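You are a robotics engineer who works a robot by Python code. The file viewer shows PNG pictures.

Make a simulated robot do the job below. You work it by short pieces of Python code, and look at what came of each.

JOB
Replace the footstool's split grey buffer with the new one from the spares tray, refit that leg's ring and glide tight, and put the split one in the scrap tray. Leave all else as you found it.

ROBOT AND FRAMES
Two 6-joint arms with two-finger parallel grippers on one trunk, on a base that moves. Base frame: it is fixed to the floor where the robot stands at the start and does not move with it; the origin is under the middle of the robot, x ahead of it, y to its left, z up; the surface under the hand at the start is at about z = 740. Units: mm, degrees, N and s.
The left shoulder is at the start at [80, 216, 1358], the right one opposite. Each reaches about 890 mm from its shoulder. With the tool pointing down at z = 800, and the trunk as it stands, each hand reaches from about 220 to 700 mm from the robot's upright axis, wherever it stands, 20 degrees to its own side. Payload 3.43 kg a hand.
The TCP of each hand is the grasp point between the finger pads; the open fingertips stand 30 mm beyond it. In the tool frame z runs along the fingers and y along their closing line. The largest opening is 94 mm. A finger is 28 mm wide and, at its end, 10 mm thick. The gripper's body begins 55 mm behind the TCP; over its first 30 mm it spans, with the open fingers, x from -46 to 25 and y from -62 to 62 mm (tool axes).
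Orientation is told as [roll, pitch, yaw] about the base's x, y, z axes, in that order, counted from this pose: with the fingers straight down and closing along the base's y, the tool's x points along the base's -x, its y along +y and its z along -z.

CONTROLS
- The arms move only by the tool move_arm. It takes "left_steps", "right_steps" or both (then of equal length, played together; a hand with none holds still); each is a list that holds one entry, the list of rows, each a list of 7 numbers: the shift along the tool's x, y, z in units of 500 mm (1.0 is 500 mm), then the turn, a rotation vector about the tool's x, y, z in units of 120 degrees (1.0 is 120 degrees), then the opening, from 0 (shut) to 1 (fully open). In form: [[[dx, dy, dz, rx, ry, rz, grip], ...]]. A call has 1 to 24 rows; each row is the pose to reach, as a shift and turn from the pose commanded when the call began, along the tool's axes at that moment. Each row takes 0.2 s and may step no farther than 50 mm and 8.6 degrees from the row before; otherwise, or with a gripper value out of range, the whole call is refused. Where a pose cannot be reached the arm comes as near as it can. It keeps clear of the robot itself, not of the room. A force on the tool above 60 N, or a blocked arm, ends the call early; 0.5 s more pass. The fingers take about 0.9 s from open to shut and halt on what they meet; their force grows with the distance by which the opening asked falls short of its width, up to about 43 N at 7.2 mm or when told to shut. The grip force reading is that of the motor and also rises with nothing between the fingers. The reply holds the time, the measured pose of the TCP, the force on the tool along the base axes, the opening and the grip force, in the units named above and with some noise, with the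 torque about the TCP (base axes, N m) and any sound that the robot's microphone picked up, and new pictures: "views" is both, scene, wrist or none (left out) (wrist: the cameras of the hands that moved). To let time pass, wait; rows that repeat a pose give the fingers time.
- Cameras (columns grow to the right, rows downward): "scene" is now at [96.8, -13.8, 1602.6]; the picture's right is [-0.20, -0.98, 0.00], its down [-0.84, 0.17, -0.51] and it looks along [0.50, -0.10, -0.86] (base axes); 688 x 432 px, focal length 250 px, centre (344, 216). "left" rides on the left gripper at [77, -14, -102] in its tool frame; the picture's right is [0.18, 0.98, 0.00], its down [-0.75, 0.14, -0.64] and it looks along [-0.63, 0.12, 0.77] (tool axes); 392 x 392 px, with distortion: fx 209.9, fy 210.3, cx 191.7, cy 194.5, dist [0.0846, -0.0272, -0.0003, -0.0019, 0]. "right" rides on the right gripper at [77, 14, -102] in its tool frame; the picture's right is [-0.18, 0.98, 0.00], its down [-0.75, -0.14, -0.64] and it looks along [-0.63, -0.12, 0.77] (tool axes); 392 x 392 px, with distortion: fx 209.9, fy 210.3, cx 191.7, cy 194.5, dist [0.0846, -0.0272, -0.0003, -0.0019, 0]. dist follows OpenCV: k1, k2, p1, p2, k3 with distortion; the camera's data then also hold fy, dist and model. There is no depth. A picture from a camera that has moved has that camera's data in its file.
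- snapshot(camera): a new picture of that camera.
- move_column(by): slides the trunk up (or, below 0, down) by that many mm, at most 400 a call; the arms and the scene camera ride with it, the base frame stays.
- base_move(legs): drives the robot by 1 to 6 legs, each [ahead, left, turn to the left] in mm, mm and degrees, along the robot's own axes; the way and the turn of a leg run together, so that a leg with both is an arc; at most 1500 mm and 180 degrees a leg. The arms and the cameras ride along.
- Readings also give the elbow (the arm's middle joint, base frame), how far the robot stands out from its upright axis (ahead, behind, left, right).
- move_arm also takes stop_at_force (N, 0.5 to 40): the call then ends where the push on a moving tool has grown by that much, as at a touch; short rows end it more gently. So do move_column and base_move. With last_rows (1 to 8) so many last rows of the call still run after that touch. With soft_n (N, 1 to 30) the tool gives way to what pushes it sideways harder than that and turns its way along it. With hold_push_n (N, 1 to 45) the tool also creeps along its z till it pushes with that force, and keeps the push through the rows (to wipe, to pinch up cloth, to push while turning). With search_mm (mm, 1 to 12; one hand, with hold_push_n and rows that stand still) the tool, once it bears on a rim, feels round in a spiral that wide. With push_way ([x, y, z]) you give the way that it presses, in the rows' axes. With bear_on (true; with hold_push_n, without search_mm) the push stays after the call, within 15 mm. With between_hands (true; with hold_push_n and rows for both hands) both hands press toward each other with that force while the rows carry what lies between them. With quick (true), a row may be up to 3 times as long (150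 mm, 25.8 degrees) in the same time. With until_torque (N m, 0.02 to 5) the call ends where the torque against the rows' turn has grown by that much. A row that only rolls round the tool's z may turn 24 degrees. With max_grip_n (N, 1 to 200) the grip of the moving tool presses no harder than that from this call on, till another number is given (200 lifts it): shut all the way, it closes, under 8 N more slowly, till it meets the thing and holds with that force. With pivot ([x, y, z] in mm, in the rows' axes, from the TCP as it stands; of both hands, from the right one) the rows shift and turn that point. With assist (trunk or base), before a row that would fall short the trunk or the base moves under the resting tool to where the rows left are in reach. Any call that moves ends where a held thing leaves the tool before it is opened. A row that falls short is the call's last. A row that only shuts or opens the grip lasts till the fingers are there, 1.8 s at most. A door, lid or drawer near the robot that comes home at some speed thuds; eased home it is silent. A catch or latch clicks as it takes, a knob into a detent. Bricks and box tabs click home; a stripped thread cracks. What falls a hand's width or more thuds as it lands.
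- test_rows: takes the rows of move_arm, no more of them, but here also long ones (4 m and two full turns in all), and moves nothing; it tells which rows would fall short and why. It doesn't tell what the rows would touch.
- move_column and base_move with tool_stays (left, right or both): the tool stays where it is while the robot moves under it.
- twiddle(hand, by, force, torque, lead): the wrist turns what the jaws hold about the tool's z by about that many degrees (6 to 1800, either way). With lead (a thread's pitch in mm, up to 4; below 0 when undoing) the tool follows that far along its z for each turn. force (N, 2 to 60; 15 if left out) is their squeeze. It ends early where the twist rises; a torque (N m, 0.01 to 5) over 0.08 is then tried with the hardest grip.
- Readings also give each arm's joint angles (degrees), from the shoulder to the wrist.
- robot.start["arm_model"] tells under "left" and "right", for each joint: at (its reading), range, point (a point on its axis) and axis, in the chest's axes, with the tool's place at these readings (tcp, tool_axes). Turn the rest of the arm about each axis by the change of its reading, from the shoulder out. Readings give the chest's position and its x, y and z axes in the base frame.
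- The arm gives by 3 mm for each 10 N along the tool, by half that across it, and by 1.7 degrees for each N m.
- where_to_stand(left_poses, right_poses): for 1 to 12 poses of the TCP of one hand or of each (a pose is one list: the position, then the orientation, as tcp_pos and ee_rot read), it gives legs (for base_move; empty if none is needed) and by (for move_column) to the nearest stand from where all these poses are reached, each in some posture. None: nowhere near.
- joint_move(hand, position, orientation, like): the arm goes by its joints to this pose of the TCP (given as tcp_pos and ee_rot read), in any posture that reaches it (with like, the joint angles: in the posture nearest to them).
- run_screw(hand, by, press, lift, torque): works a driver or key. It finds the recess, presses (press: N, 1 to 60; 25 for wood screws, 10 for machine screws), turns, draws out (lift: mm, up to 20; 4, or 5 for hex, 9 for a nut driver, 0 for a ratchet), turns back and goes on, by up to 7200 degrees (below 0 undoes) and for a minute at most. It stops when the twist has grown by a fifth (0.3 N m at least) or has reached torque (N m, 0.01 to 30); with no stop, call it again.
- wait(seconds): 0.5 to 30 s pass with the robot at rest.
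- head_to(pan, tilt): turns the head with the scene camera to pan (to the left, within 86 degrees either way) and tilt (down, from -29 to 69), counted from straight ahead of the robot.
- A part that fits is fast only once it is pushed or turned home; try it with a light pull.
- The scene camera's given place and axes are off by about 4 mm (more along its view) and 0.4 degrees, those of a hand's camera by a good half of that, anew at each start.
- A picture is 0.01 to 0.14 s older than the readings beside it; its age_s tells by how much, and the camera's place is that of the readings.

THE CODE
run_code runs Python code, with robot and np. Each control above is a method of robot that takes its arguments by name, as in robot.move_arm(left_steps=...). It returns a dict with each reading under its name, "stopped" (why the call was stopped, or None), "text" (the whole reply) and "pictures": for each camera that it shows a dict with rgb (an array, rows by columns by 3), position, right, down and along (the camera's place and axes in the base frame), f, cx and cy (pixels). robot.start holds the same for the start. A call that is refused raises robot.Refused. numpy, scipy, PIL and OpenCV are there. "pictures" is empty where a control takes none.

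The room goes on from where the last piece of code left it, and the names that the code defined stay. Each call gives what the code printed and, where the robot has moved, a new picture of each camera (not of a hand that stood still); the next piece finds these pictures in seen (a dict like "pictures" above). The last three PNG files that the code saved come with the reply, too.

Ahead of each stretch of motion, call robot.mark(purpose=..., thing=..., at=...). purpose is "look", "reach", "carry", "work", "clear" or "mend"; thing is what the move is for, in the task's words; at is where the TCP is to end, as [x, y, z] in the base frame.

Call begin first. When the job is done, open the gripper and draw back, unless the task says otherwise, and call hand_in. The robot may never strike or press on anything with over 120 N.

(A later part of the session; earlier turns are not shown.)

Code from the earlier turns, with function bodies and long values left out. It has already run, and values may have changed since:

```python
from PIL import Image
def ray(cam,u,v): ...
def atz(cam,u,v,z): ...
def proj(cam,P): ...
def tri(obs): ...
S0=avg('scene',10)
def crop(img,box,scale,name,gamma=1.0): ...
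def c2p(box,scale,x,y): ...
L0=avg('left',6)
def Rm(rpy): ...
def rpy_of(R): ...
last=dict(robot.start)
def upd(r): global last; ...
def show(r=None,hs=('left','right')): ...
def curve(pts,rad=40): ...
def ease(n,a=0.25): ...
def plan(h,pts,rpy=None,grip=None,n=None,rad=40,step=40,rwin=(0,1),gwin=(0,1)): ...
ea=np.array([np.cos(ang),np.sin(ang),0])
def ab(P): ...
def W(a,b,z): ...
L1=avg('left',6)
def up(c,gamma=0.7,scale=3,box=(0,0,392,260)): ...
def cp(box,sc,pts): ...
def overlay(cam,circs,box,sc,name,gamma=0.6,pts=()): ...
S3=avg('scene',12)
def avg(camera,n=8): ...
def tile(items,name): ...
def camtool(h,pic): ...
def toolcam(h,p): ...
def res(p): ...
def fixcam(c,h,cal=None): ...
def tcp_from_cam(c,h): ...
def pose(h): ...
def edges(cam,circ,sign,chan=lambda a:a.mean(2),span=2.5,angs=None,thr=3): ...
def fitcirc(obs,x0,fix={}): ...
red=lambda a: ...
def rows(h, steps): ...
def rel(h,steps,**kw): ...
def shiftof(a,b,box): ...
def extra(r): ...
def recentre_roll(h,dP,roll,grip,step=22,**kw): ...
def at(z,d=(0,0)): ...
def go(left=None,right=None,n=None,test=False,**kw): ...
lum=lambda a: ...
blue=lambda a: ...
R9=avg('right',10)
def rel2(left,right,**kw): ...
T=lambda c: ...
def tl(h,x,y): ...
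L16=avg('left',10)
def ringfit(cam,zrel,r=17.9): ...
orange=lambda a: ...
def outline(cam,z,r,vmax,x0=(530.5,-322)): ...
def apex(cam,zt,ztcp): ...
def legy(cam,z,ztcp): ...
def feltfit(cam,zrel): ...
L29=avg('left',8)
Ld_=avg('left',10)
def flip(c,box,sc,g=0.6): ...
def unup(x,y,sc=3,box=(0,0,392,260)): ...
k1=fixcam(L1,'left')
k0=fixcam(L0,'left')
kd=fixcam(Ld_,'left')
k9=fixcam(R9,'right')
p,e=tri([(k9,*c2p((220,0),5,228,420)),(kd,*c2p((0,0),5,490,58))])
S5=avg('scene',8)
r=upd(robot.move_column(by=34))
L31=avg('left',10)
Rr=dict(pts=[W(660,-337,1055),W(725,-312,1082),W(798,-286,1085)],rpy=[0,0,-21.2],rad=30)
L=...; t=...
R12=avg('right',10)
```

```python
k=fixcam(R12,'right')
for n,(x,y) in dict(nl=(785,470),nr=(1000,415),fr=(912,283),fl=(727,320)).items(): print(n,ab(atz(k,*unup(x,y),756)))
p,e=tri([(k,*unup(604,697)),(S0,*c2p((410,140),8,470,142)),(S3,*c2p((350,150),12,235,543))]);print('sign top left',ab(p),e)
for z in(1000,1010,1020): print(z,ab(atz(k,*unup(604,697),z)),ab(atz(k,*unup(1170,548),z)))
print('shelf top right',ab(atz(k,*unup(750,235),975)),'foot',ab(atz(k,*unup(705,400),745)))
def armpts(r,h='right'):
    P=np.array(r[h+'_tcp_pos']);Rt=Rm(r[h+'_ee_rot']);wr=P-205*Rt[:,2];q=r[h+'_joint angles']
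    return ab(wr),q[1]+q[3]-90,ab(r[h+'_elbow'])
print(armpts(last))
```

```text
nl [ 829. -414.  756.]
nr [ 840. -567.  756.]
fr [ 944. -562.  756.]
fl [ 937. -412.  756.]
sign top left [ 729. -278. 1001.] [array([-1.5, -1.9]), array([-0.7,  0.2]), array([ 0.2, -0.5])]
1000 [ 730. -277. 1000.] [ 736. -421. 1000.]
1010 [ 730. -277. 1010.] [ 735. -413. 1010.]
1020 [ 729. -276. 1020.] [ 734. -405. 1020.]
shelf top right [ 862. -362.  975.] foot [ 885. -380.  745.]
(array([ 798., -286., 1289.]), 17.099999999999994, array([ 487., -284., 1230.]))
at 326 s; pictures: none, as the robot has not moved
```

```python
r=upd(robot.base_move(legs=[[100,-204,0]]));show(r);print(extra(r),ab([*r['robot x, y, heading'][:2],0]),r['robot x, y, heading'][2],armpts(r),armpts(r,'left'))
R13=avg('right',10);Image.fromarray(flip(R13,(0,0,392,260),3)).save('a.png')
for z in(990,960,930,915,905,895):
    print(z,go(right=dict(pts=[W(902,-490,z)]),test=True)[:260])
```

```text
t 332.8 stopped stopped in leg 1: the robot was blocked (the scanner: something stands in the base's way); the commanded pose is now the measured one chest z 1502.2
left [543.6, 51.0, 997.7] [0.2, -0.1, -25.1] F [-0.3, 0.4, 0.0] T [-0.02, 0.01, -0.02] w 93.5 gf 0.0 q [53.2, -8.3, 0.0, 116.7, 0.0, -108.3, -57.0]
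right [653.2, -706.6, 1083.6] [-0.2, 0.2, -20.8] F [0.2, 0.2, -0.4] T [-0.05, 0.01, 0.01] w 28.4 gf 15.9 q [-0.3, 36.1, 0.0, 70.8, -0.1, -107.1, -0.3]
['stops so far: 1', "stopped in leg 1: the robot was blocked (the scanner: something stands in the base's way); the commanded pose is now the measured one"] [ 231. -210.    0.] -21.3 (array([ 865., -422., 1289.]), 16.900000000000006, array([ 551., -425., 1233.])) (array([ 488.,  243., 1203.]), 18.400000000000006, array([ 300.,   -6., 1137.]))
990 every row is in reach
960 right hand would fall short: row 5 (row 5: the arm is stretched; short by 7.0 mm and 0.0 degrees; the last pose is in reach with the trunk moved by -150.0 mm; with assist the robot looks for a place from which the rows are in reach)
930 right hand would fall short: row 5, 6 (row 5: the arm is stretched; short by 13.0 mm and 0.0 degrees; the last pose is in reach with the trunk moved by -50.0 mm; with assist the robot looks for a place from which the rows are in reach)
915 right hand would fall short: row 5, 6 (row 5: the arm is stretched; short by 24.0 mm and 0.0 degrees; the last pose is in reach with the trunk moved by -200.0 mm; with assist the robot looks for a place from which the rows are in reach)
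905 right hand would fall short: row 5, 6, 7 (row 5: the arm is stretched; short by 5.0 mm and 0.0 degrees; the last pose is in reach with the trunk moved by -200.0 mm; with assist the robot looks for a place from which the rows are in reach)
895 right hand would fall short: row 5, 6, 7 (row 5: the arm is stretched; short by 11.0 mm and 0.0 degrees; the last pose is in reach with the trunk moved by -200.0 mm; with assist the robot looks for a place from which the rows are in reach)
at 333 s; pictures: scene, right, left, a.png
```

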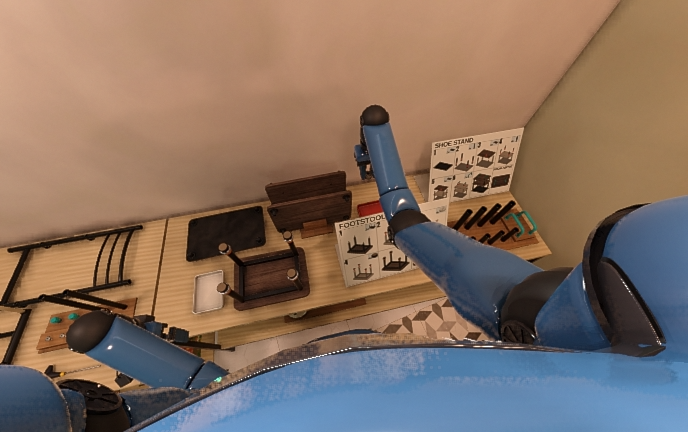

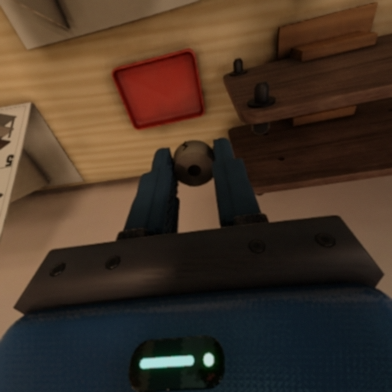

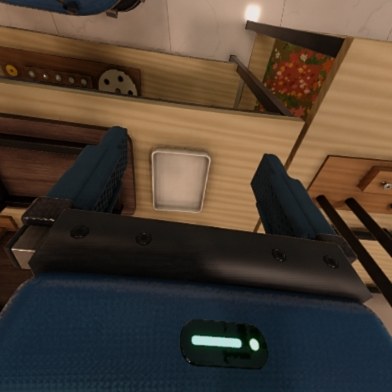

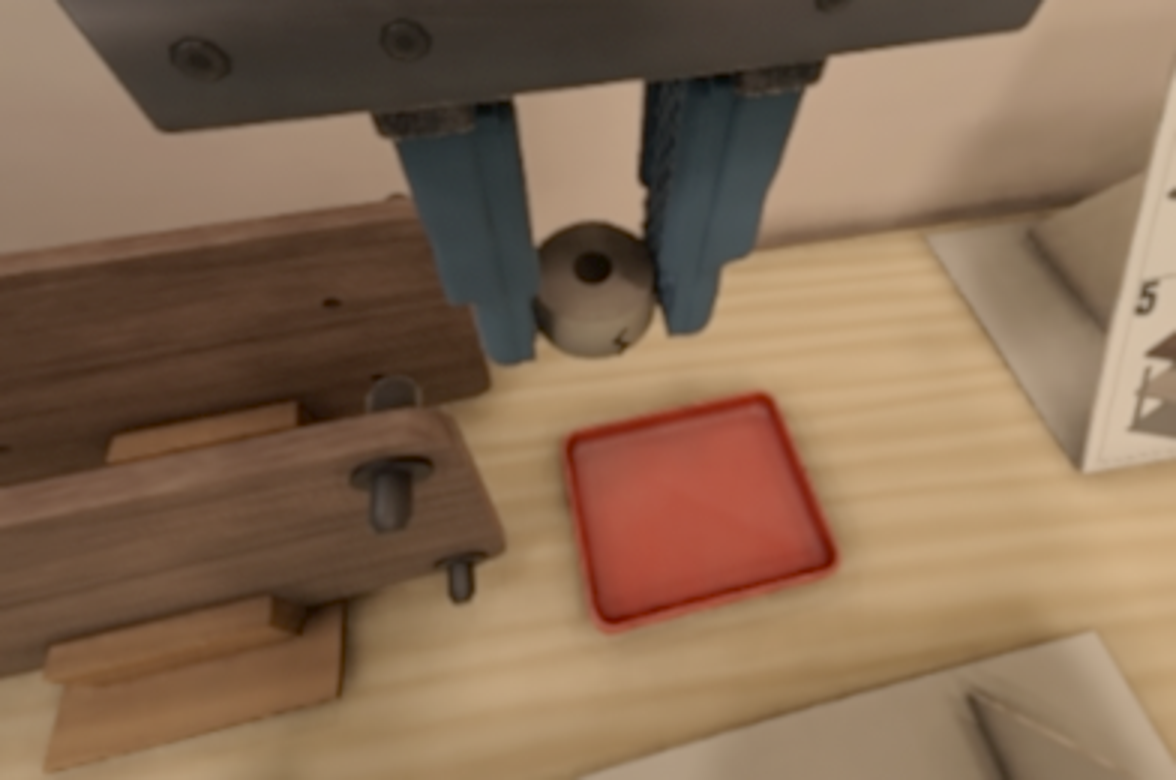

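```python
S6=avg('scene',8)
crop(S6['rgb'],(340,95,440,235),7,'a.png',0.8)
k=fixcam(R13,'right')
for n,(x,y) in dict(nl=(598,635),nr=(843,568),fr=(772,391),fl=(562,437)).items(): print(n,ab(atz(k,*unup(x,y),756)))
p,e=tri([(k,*unup(392,530)),(fixcam(R12,'right'),*unup(735,262))]);
print('shelf top right',ab(atz(k,*unup(447,412),975)),'foot',ab(atz(k,*unup(505,548),745)))
wr=np.array(last['right_tcp_pos'])+[0,0,205];el=np.radians(armpts(last)[1]);dirv=np.array([*ea[:2]*np.cos(el),np.sin(el)])
for s in(60,100,140,180):
    Pp=wr-s*dirv;u,v=proj(S6,Pp)[0];row=S6['rgb'][int(round(v))].astype(int)
    bl=np.where((row[:,2]-row[:,0])[int(u)-22:int(u)+23]>0)[0]+int(u)-22
    ds=[]
    for uu in(bl.min()-.5,bl.max()+.5):
        o,d=ray(S6,uu,round(v));n=np.cross(d,dirv);n/=np.linalg.norm(n);ds.append(round(float((o-wr)@n),1))
    print(s,round(u),round(v),ds)
for z in(950,940,935,930,925,920):
    print(z,go(right=dict(pts=[W(880,-482,1060),W(880,-482,z)]),test=True)[:120])
```

```text
nl [ 830. -418.  756.]
nr [ 837. -563.  756.]
fr [ 943. -561.  756.]
fl [ 937. -413.  756.]
shelf top right [ 876. -374.  975.] foot [ 883. -370.  745.]
60 379 139 [-34.5, 34.0]
100 382 152 [-58.3, 35.1]
140 386 166 [-36.2, 35.4]
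180 390 180 [-34.9, 35.8]
950 every row is in reach
940 every row is in reach
935 every row is in reach
930 every row is in reach
925 right hand would fall short: row 7 (row 7: the arm is stretched; short by 5.0 mm and 0.0 degrees; the last pose is in re
920 right hand would fall short: row 7 (row 7: the arm is stretched; short by 10.0 mm and 0.0 degrees; the last pose is in r
at 333 s; pictures: scene, a.png
```

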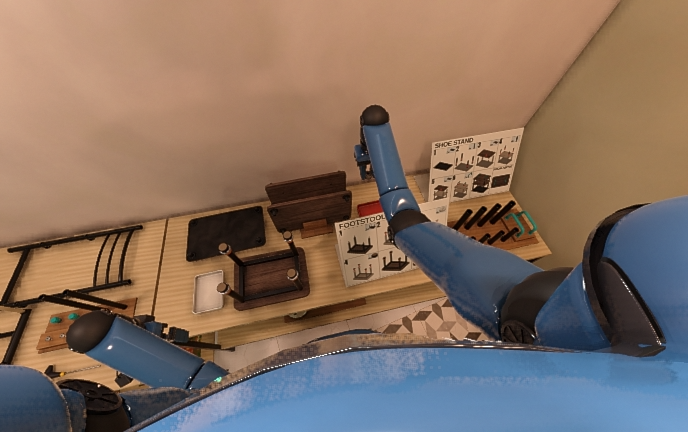

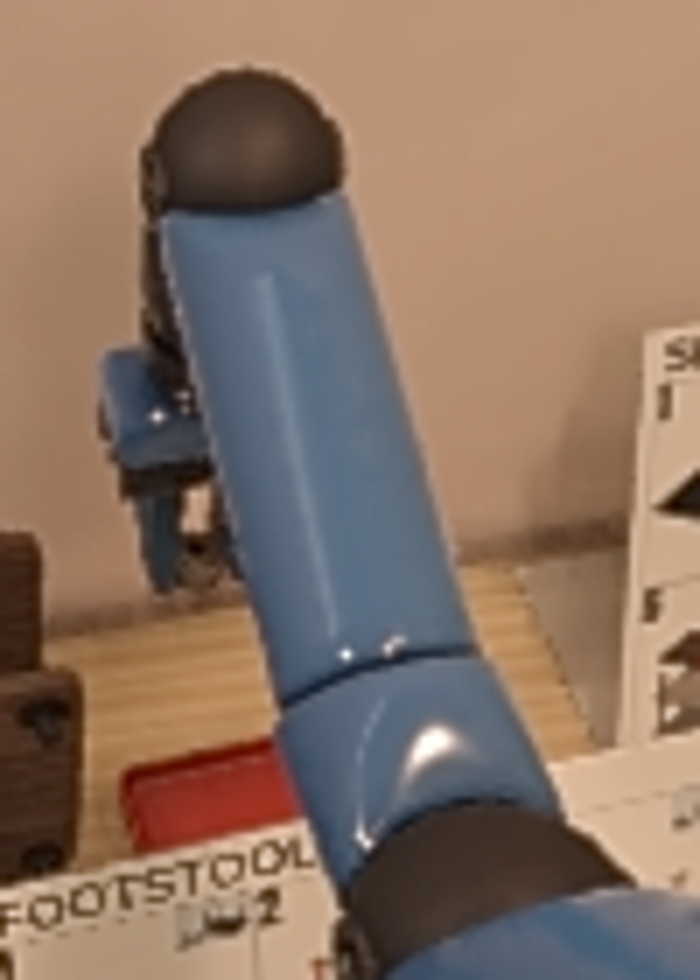

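```python
go(right=dict(pts=[W(880,-484,1055),W(880,-484,930)],rad=35,step=32))
def clearance(r,dz=0):
    P=(np.array(r['right_tcp_pos'])+pose('right')[0])/2;Rt=Rm(r['right_ee_rot']);wr=P-205*Rt[:,2];q=r['right_joint angles']
    el=np.radians(q[1]+q[3]-90);az=np.radians(q[0]);sl=np.arctan(-np.tan(el)/np.cos(az))
    da=wr@ea-738;return round(da*np.sin(sl)+(wr[2]+dz-1001)*np.cos(sl)-35.5,1),round(np.degrees(sl),1),ab(wr)
print(clearance(last),[(dz,last['right_tcp_pos'][2]+dz,clearance(last,dz)[0]) for dz in(-120,-130,-140,-150)])
R14=avg('right',8);Image.fromarray(flip(R14,(0,0,392,260),3)).save('a.png')
```

```text
t 335.1 stopped None chest z 1502.6
right [643.9, -771.6, 930.1] [-0.2, 0.2, -20.8] F [0.6, -0.6, 0.2] T [0.01, 0.04, 0.04] w 28.4 gf 15.0 q [5.9, 52.4, 0.0, 10.5, -0.2, -63.1, -6.4]
['stops so far: 1']
(np.float64(148.3), np.float64(27.2), array([ 880., -485., 1135.])) [(-120, 810.1, np.float64(41.6)), (-130, 800.1, np.float64(32.7)), (-140, 790.1, np.float64(23.9)), (-150, 780.1, np.float64(15.0))]
at 335 s; pictures: scene, right, a.png
```

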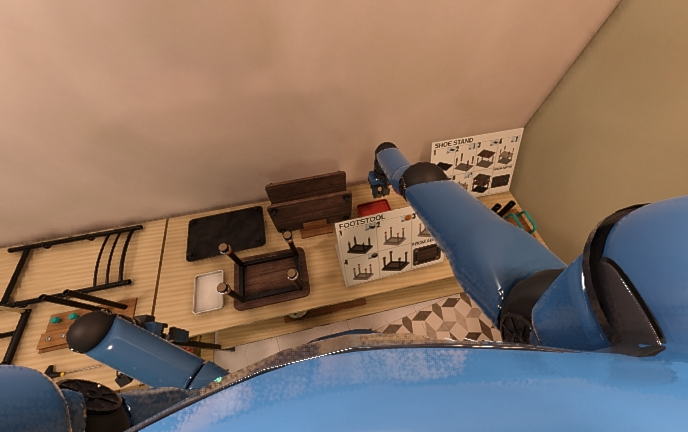

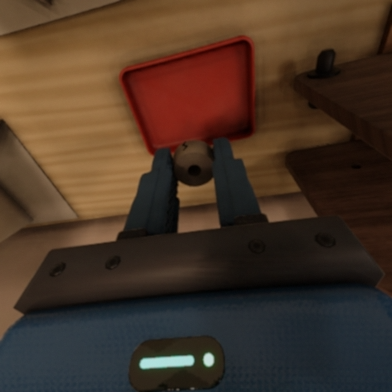

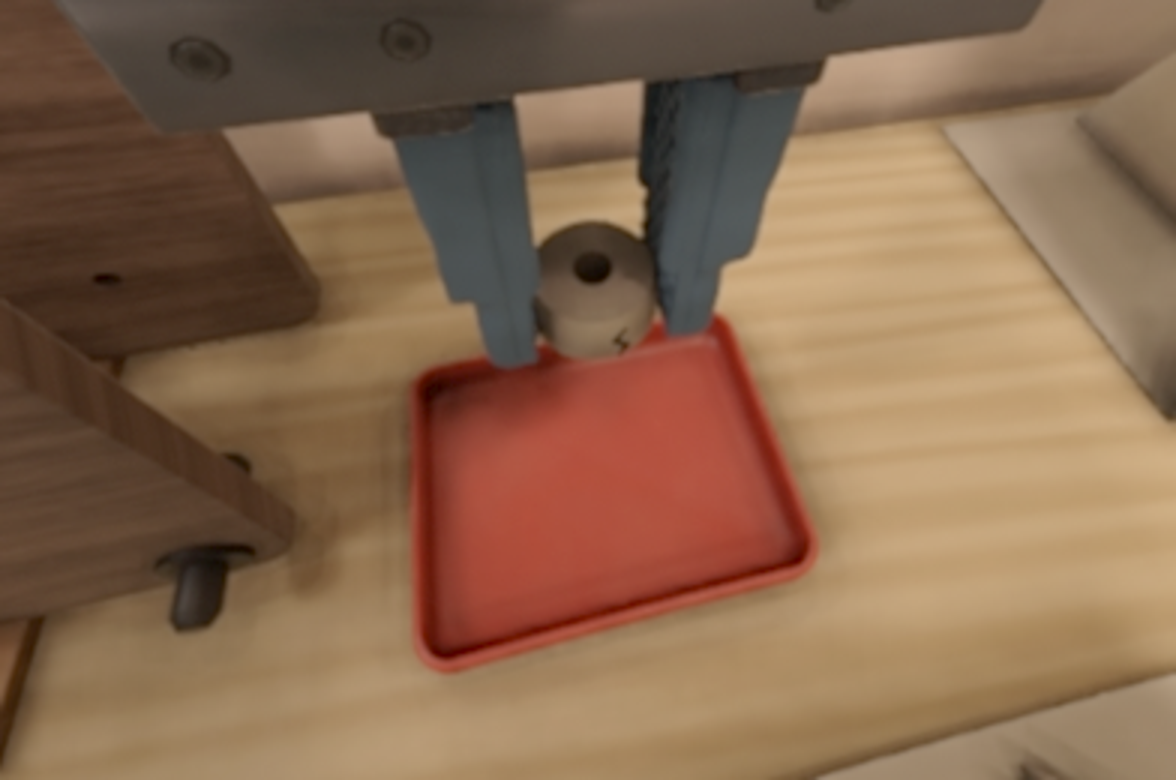

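```python
r=upd(robot.move_column(by=-125));show(r);print(clearance(r),[(dz,last['right_tcp_pos'][2]+dz,clearance(last,dz)[0]) for dz in(-10,-20,-25,-30)])
R15=avg('right',8);Image.fromarray(flip(R15,(0,0,392,260),3)).save('a.png')
S7=avg('scene',8);crop(S7['rgb'],(320,140,470,280),7,'b.png',0.8)
```

```text
t 337.1 stopped None chest z 1377.7
left [543.8, 52.3, 873.9] [0.2, -0.1, -25.1] F [-1.4, 0.7, -0.1] T [-0.02, 0.0, 0.02] w 93.5 gf 0.0 q [53.2, -8.2, 0.0, 116.8, 0.0, -108.3, -56.9]
right [644.8, -771.9, 804.8] [-0.2, 0.2, -20.8] F [-0.4, 0.3, -0.3] T [-0.04, -0.02, 0.01] w 28.4 gf 15.8 q [6.0, 52.8, 0.0, 9.9, -0.2, -62.9, -6.4]
(np.float64(38.0), np.float64(27.4), array([ 881., -486., 1010.])) [(-10, 794.8, np.float64(29.2)), (-20, 784.8, np.float64(20.3)), (-25, 779.8, np.float64(15.8)), (-30, 774.8, np.float64(11.4))]
at 337 s; pictures: scene, right, left, a.png, b.png
```

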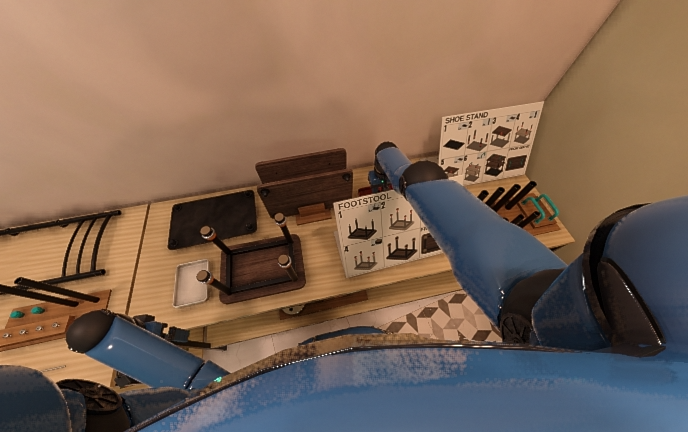

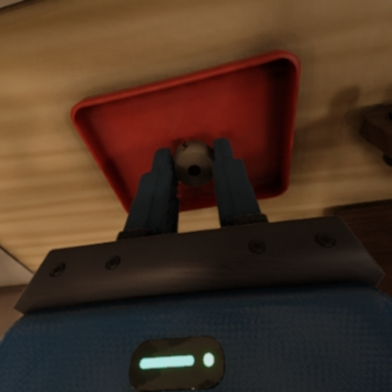

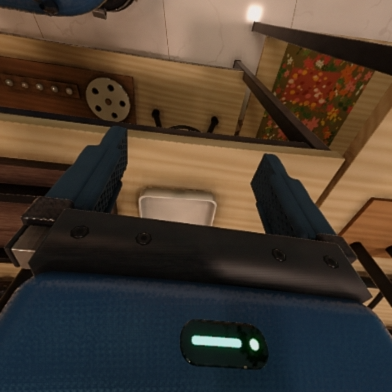

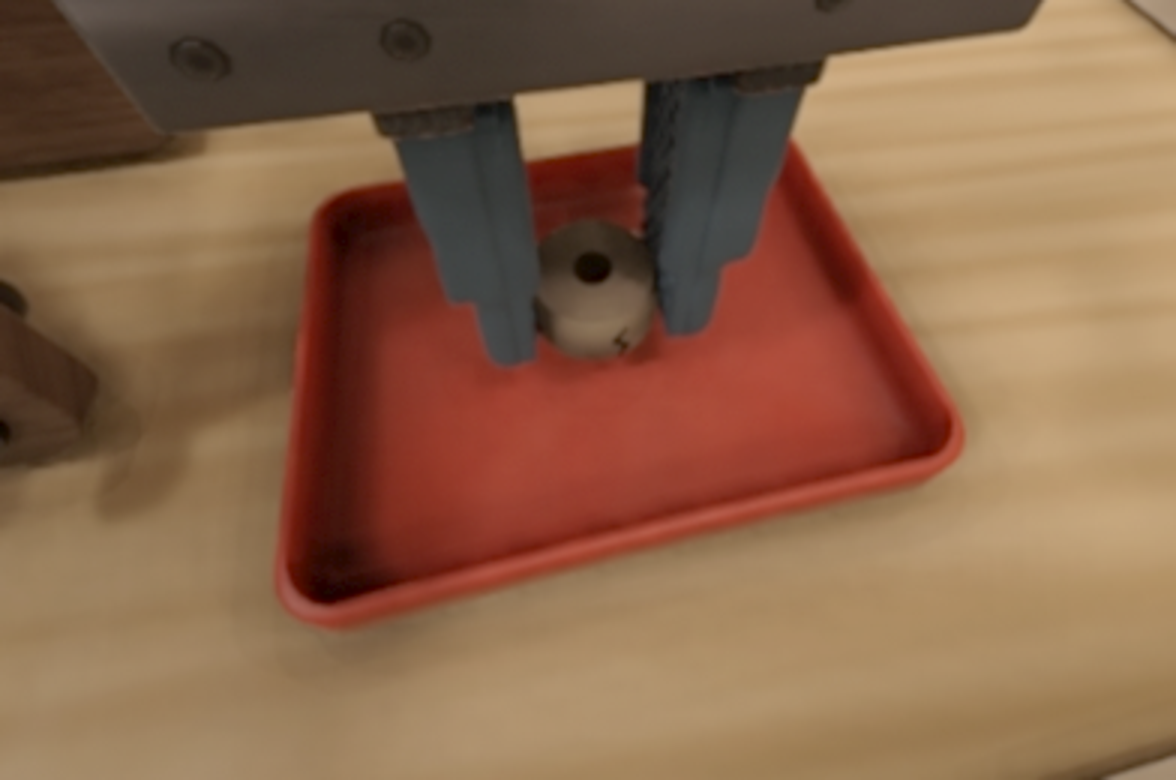

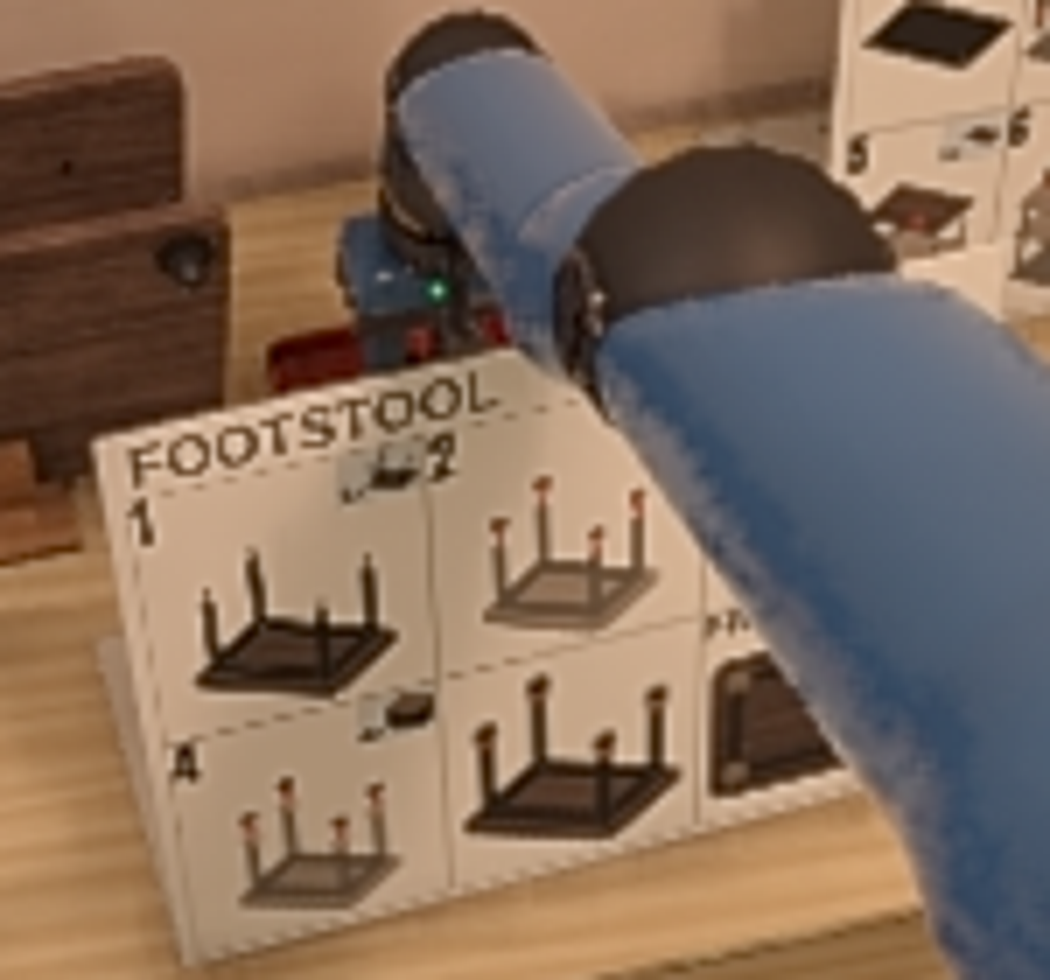

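```python
r=upd(robot.move_column(by=-28,stop_at_force=4));show(r,('right',));print(clearance(r),extra(r))
S8=avg('scene',4)
robot.mark(purpose='clear',thing='split buffer',at=[float(v) for v in W(880,-484,930)])
r=rel('right',[([0,0,0],0,0.55)]);print(clearance(r))
R16=avg('right',6);Image.fromarray(flip(R16,(0,0,392,260),3)).save('a.png')
```

```text
t 339.4 stopped None chest z 1350.8
right [644.1, -771.7, 775.8] [-0.2, 0.3, -20.8] F [0.4, -0.1, -0.1] T [-0.02, 0.02, 0.01] w 28.4 gf 15.7 q [6.0, 52.8, 0.0, 9.9, -0.2, -62.9, -6.4]
(np.float64(12.8), np.float64(27.4), array([ 881., -485.,  981.])) ['stops so far: 1']
t 340.6 stopped None chest z 1350.9
right [644.1, -771.7, 775.7] [-0.2, 0.2, -20.8] F [0.2, 1.0, -0.2] T [0.01, 0.0, 0.04] w 52.1 gf 0.0 q [6.0, 52.4, 0.0, 10.7, -0.2, -63.3, -6.4]
["right joints allow a turn about the tool's z of: [170.0, -160.0]", 'stops so far: 1']
(np.float64(11.6), np.float64(27.0), array([ 880., -485.,  981.]))
at 341 s; pictures: scene, right, left, a.png
```

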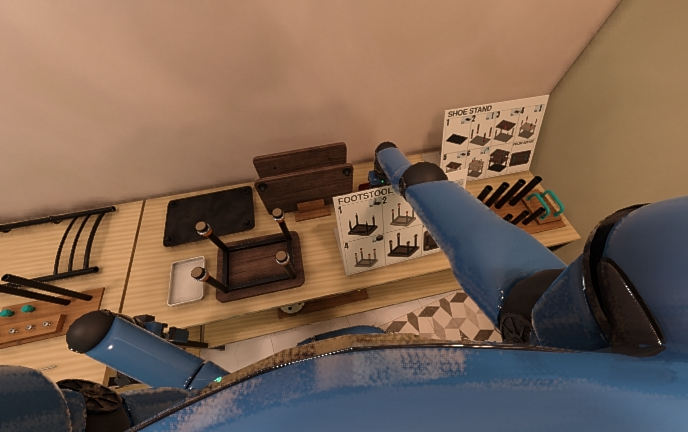

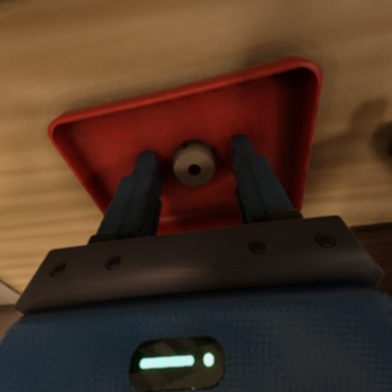

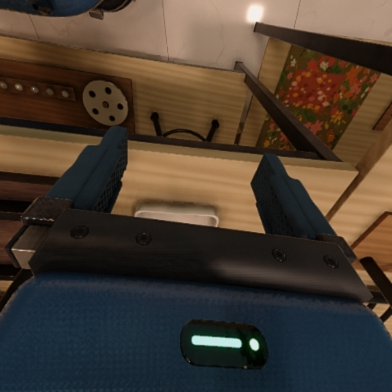

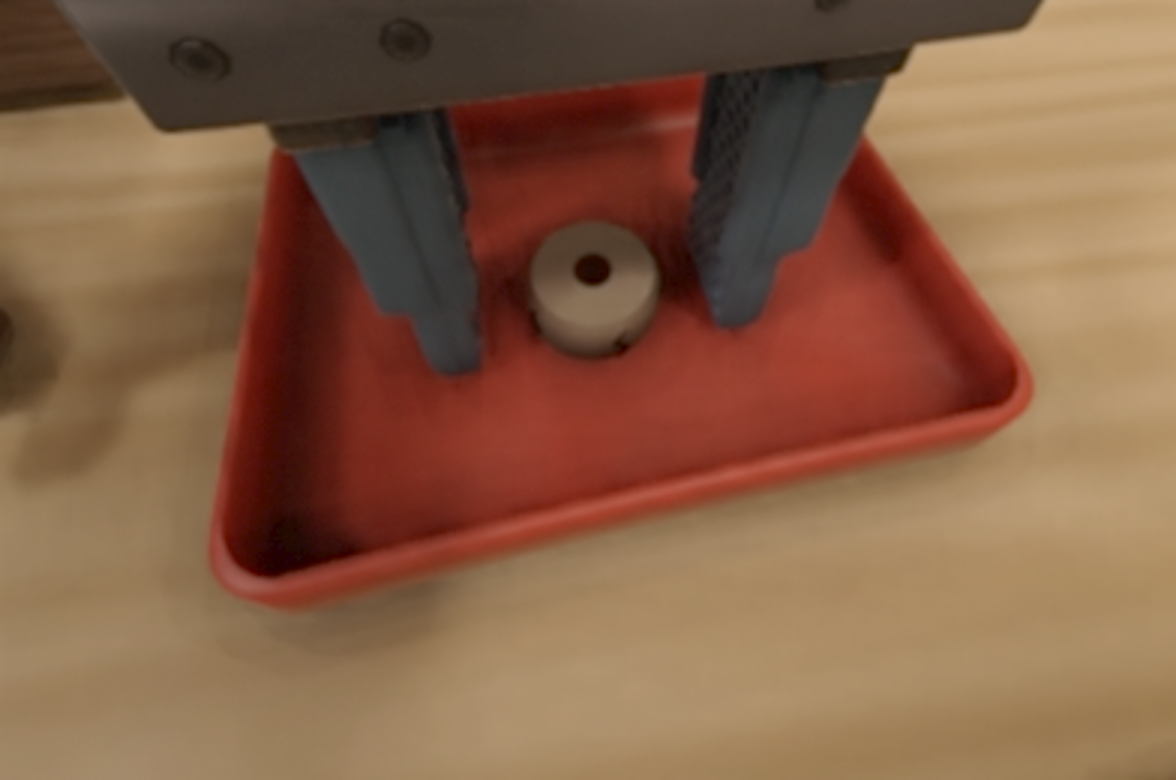

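```python
r=upd(robot.move_column(by=152));show(r)
robot.mark(purpose='clear',thing='scrap tray',at=[float(v) for v in W(670,-440,1034)])
Rr=dict(pts=[W(872,-484,1075),W(750,-455,1056),W(670,-440,1034)],grip=1.0,rad=45,gwin=(0.4,1))
R17=avg('right',4)
go(right=Rr)
S9=avg('scene',10);crop(S9['rgb'],(170,170,420,330),5,'a.png',0.75)
Image.fromarray(flip(R17,(0,0,392,260),3)).save('b.png')
```

```text
t 343.2 stopped None chest z 1503.0
left [544.2, 52.7, 997.9] [0.2, -0.1, -25.1] F [0.0, -0.7, 0.6] T [0.04, 0.01, -0.02] w 93.5 gf 0.0 q [53.2, -8.4, 0.0, 116.7, 0.0, -108.1, -57.0]
right [645.0, -770.2, 927.8] [-0.2, 0.3, -20.8] F [-0.3, 0.0, 0.9] T [0.04, -0.01, -0.02] w 52.1 gf 0.0 q [5.9, 52.7, 0.0, 10.0, -0.2, -63.0, -6.4]
t 345.8 stopped None chest z 1503.0
right [463.7, -654.1, 1034.6] [-0.2, 0.2, -20.9] F [0.1, 0.1, 0.6] T [0.03, 0.02, 0.01] w 91.5 gf 0.0 q [2.6, 3.3, 0.0, 111.0, -0.1, -114.5, -3.2]
['stops so far: 1']
at 346 s; pictures: scene, right, left, a.png, b.png
```

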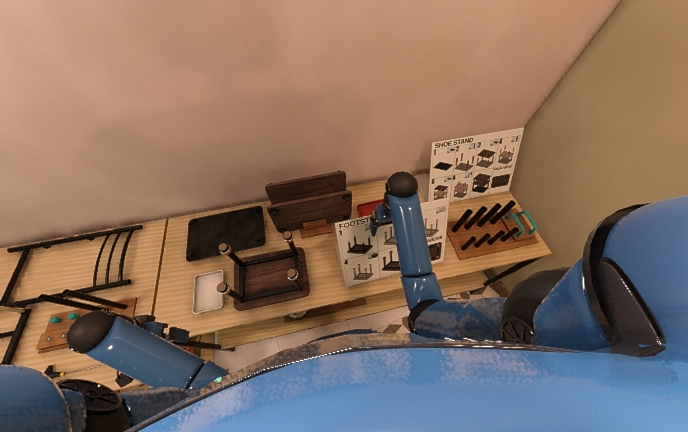

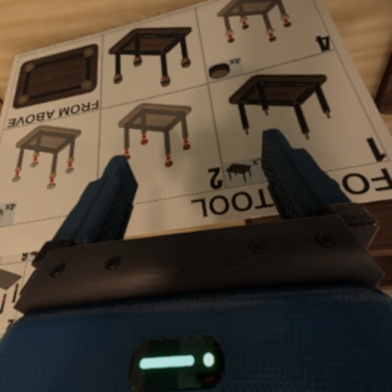

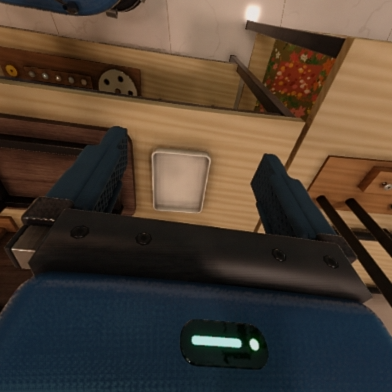

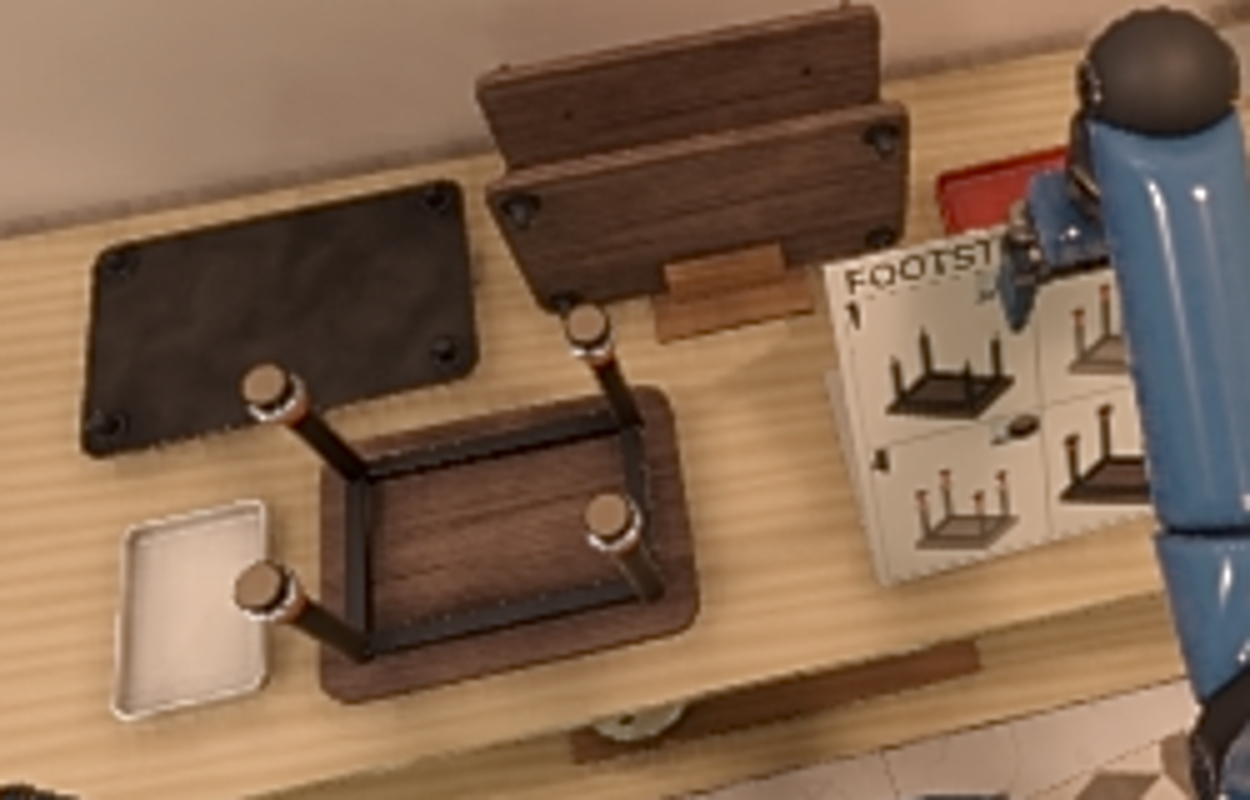

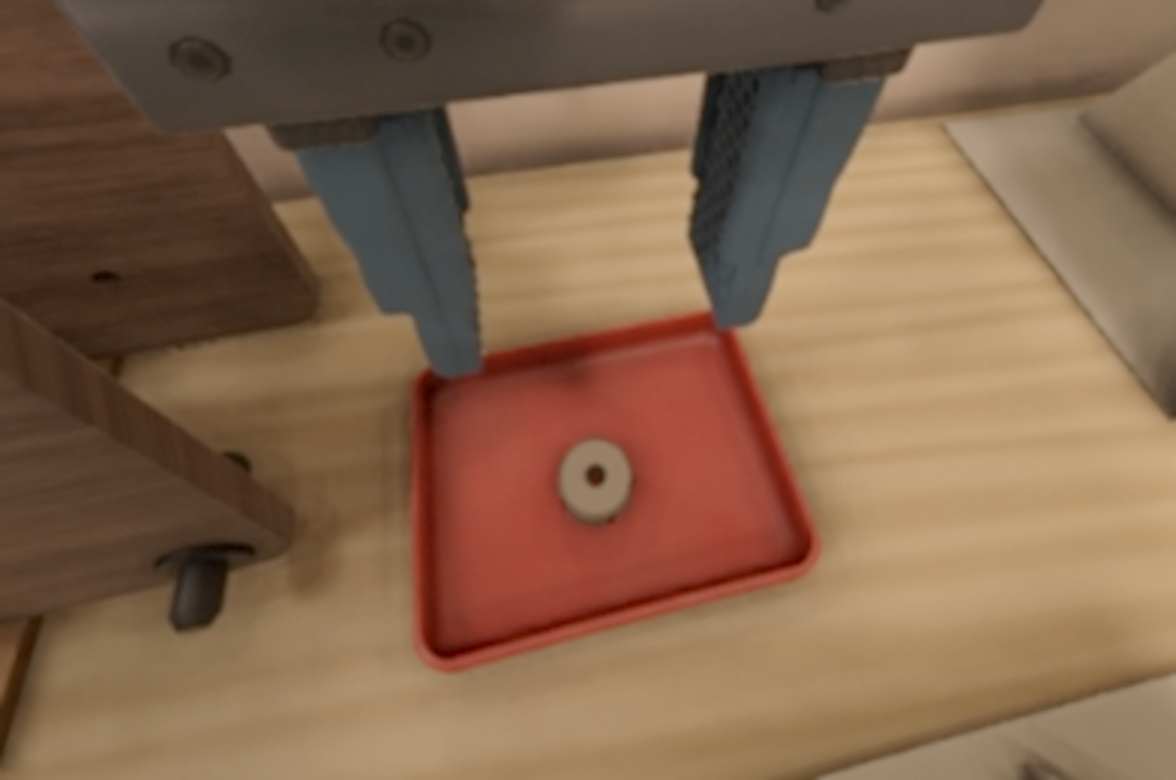

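```python
print('sign shift px',shiftof(S6,S9,(330,235,378,292)),'stool',shiftof(S6,S9,(212,228,315,315)),'shelves',shiftof(S6,S9,(262,168,355,238)))
k=fixcam(L31,'left');c=[530.3,-321.9,949.4,13.7]
for it in range(3): 
    E=edges(k,c,-1,red,thr=5);c,e,n=fitcirc([(k,E)],c,fix=dict(z=949.4))
print('glide top, if at the original height, is centred at',c,'; height if on the axis',fitcirc([(k,E)],[530.3,-321.9,949.4,13.7],fix=dict(x=530.3,y=-321.9))[0])
```

```text
sign shift px [ 0.01 -0.06] stool [ 0.04 -0.02] shelves [ 0.02 -0.01]
glide top, if at the original height, is centred at [ 530.43 -321.37  949.4    13.34] ; height if on the axis [ 530.3  -321.9   948.33   13.44]
at 346 s; pictures: none, as the robot has not moved
```

Request:
hand_in()

```text
Handed in.
```

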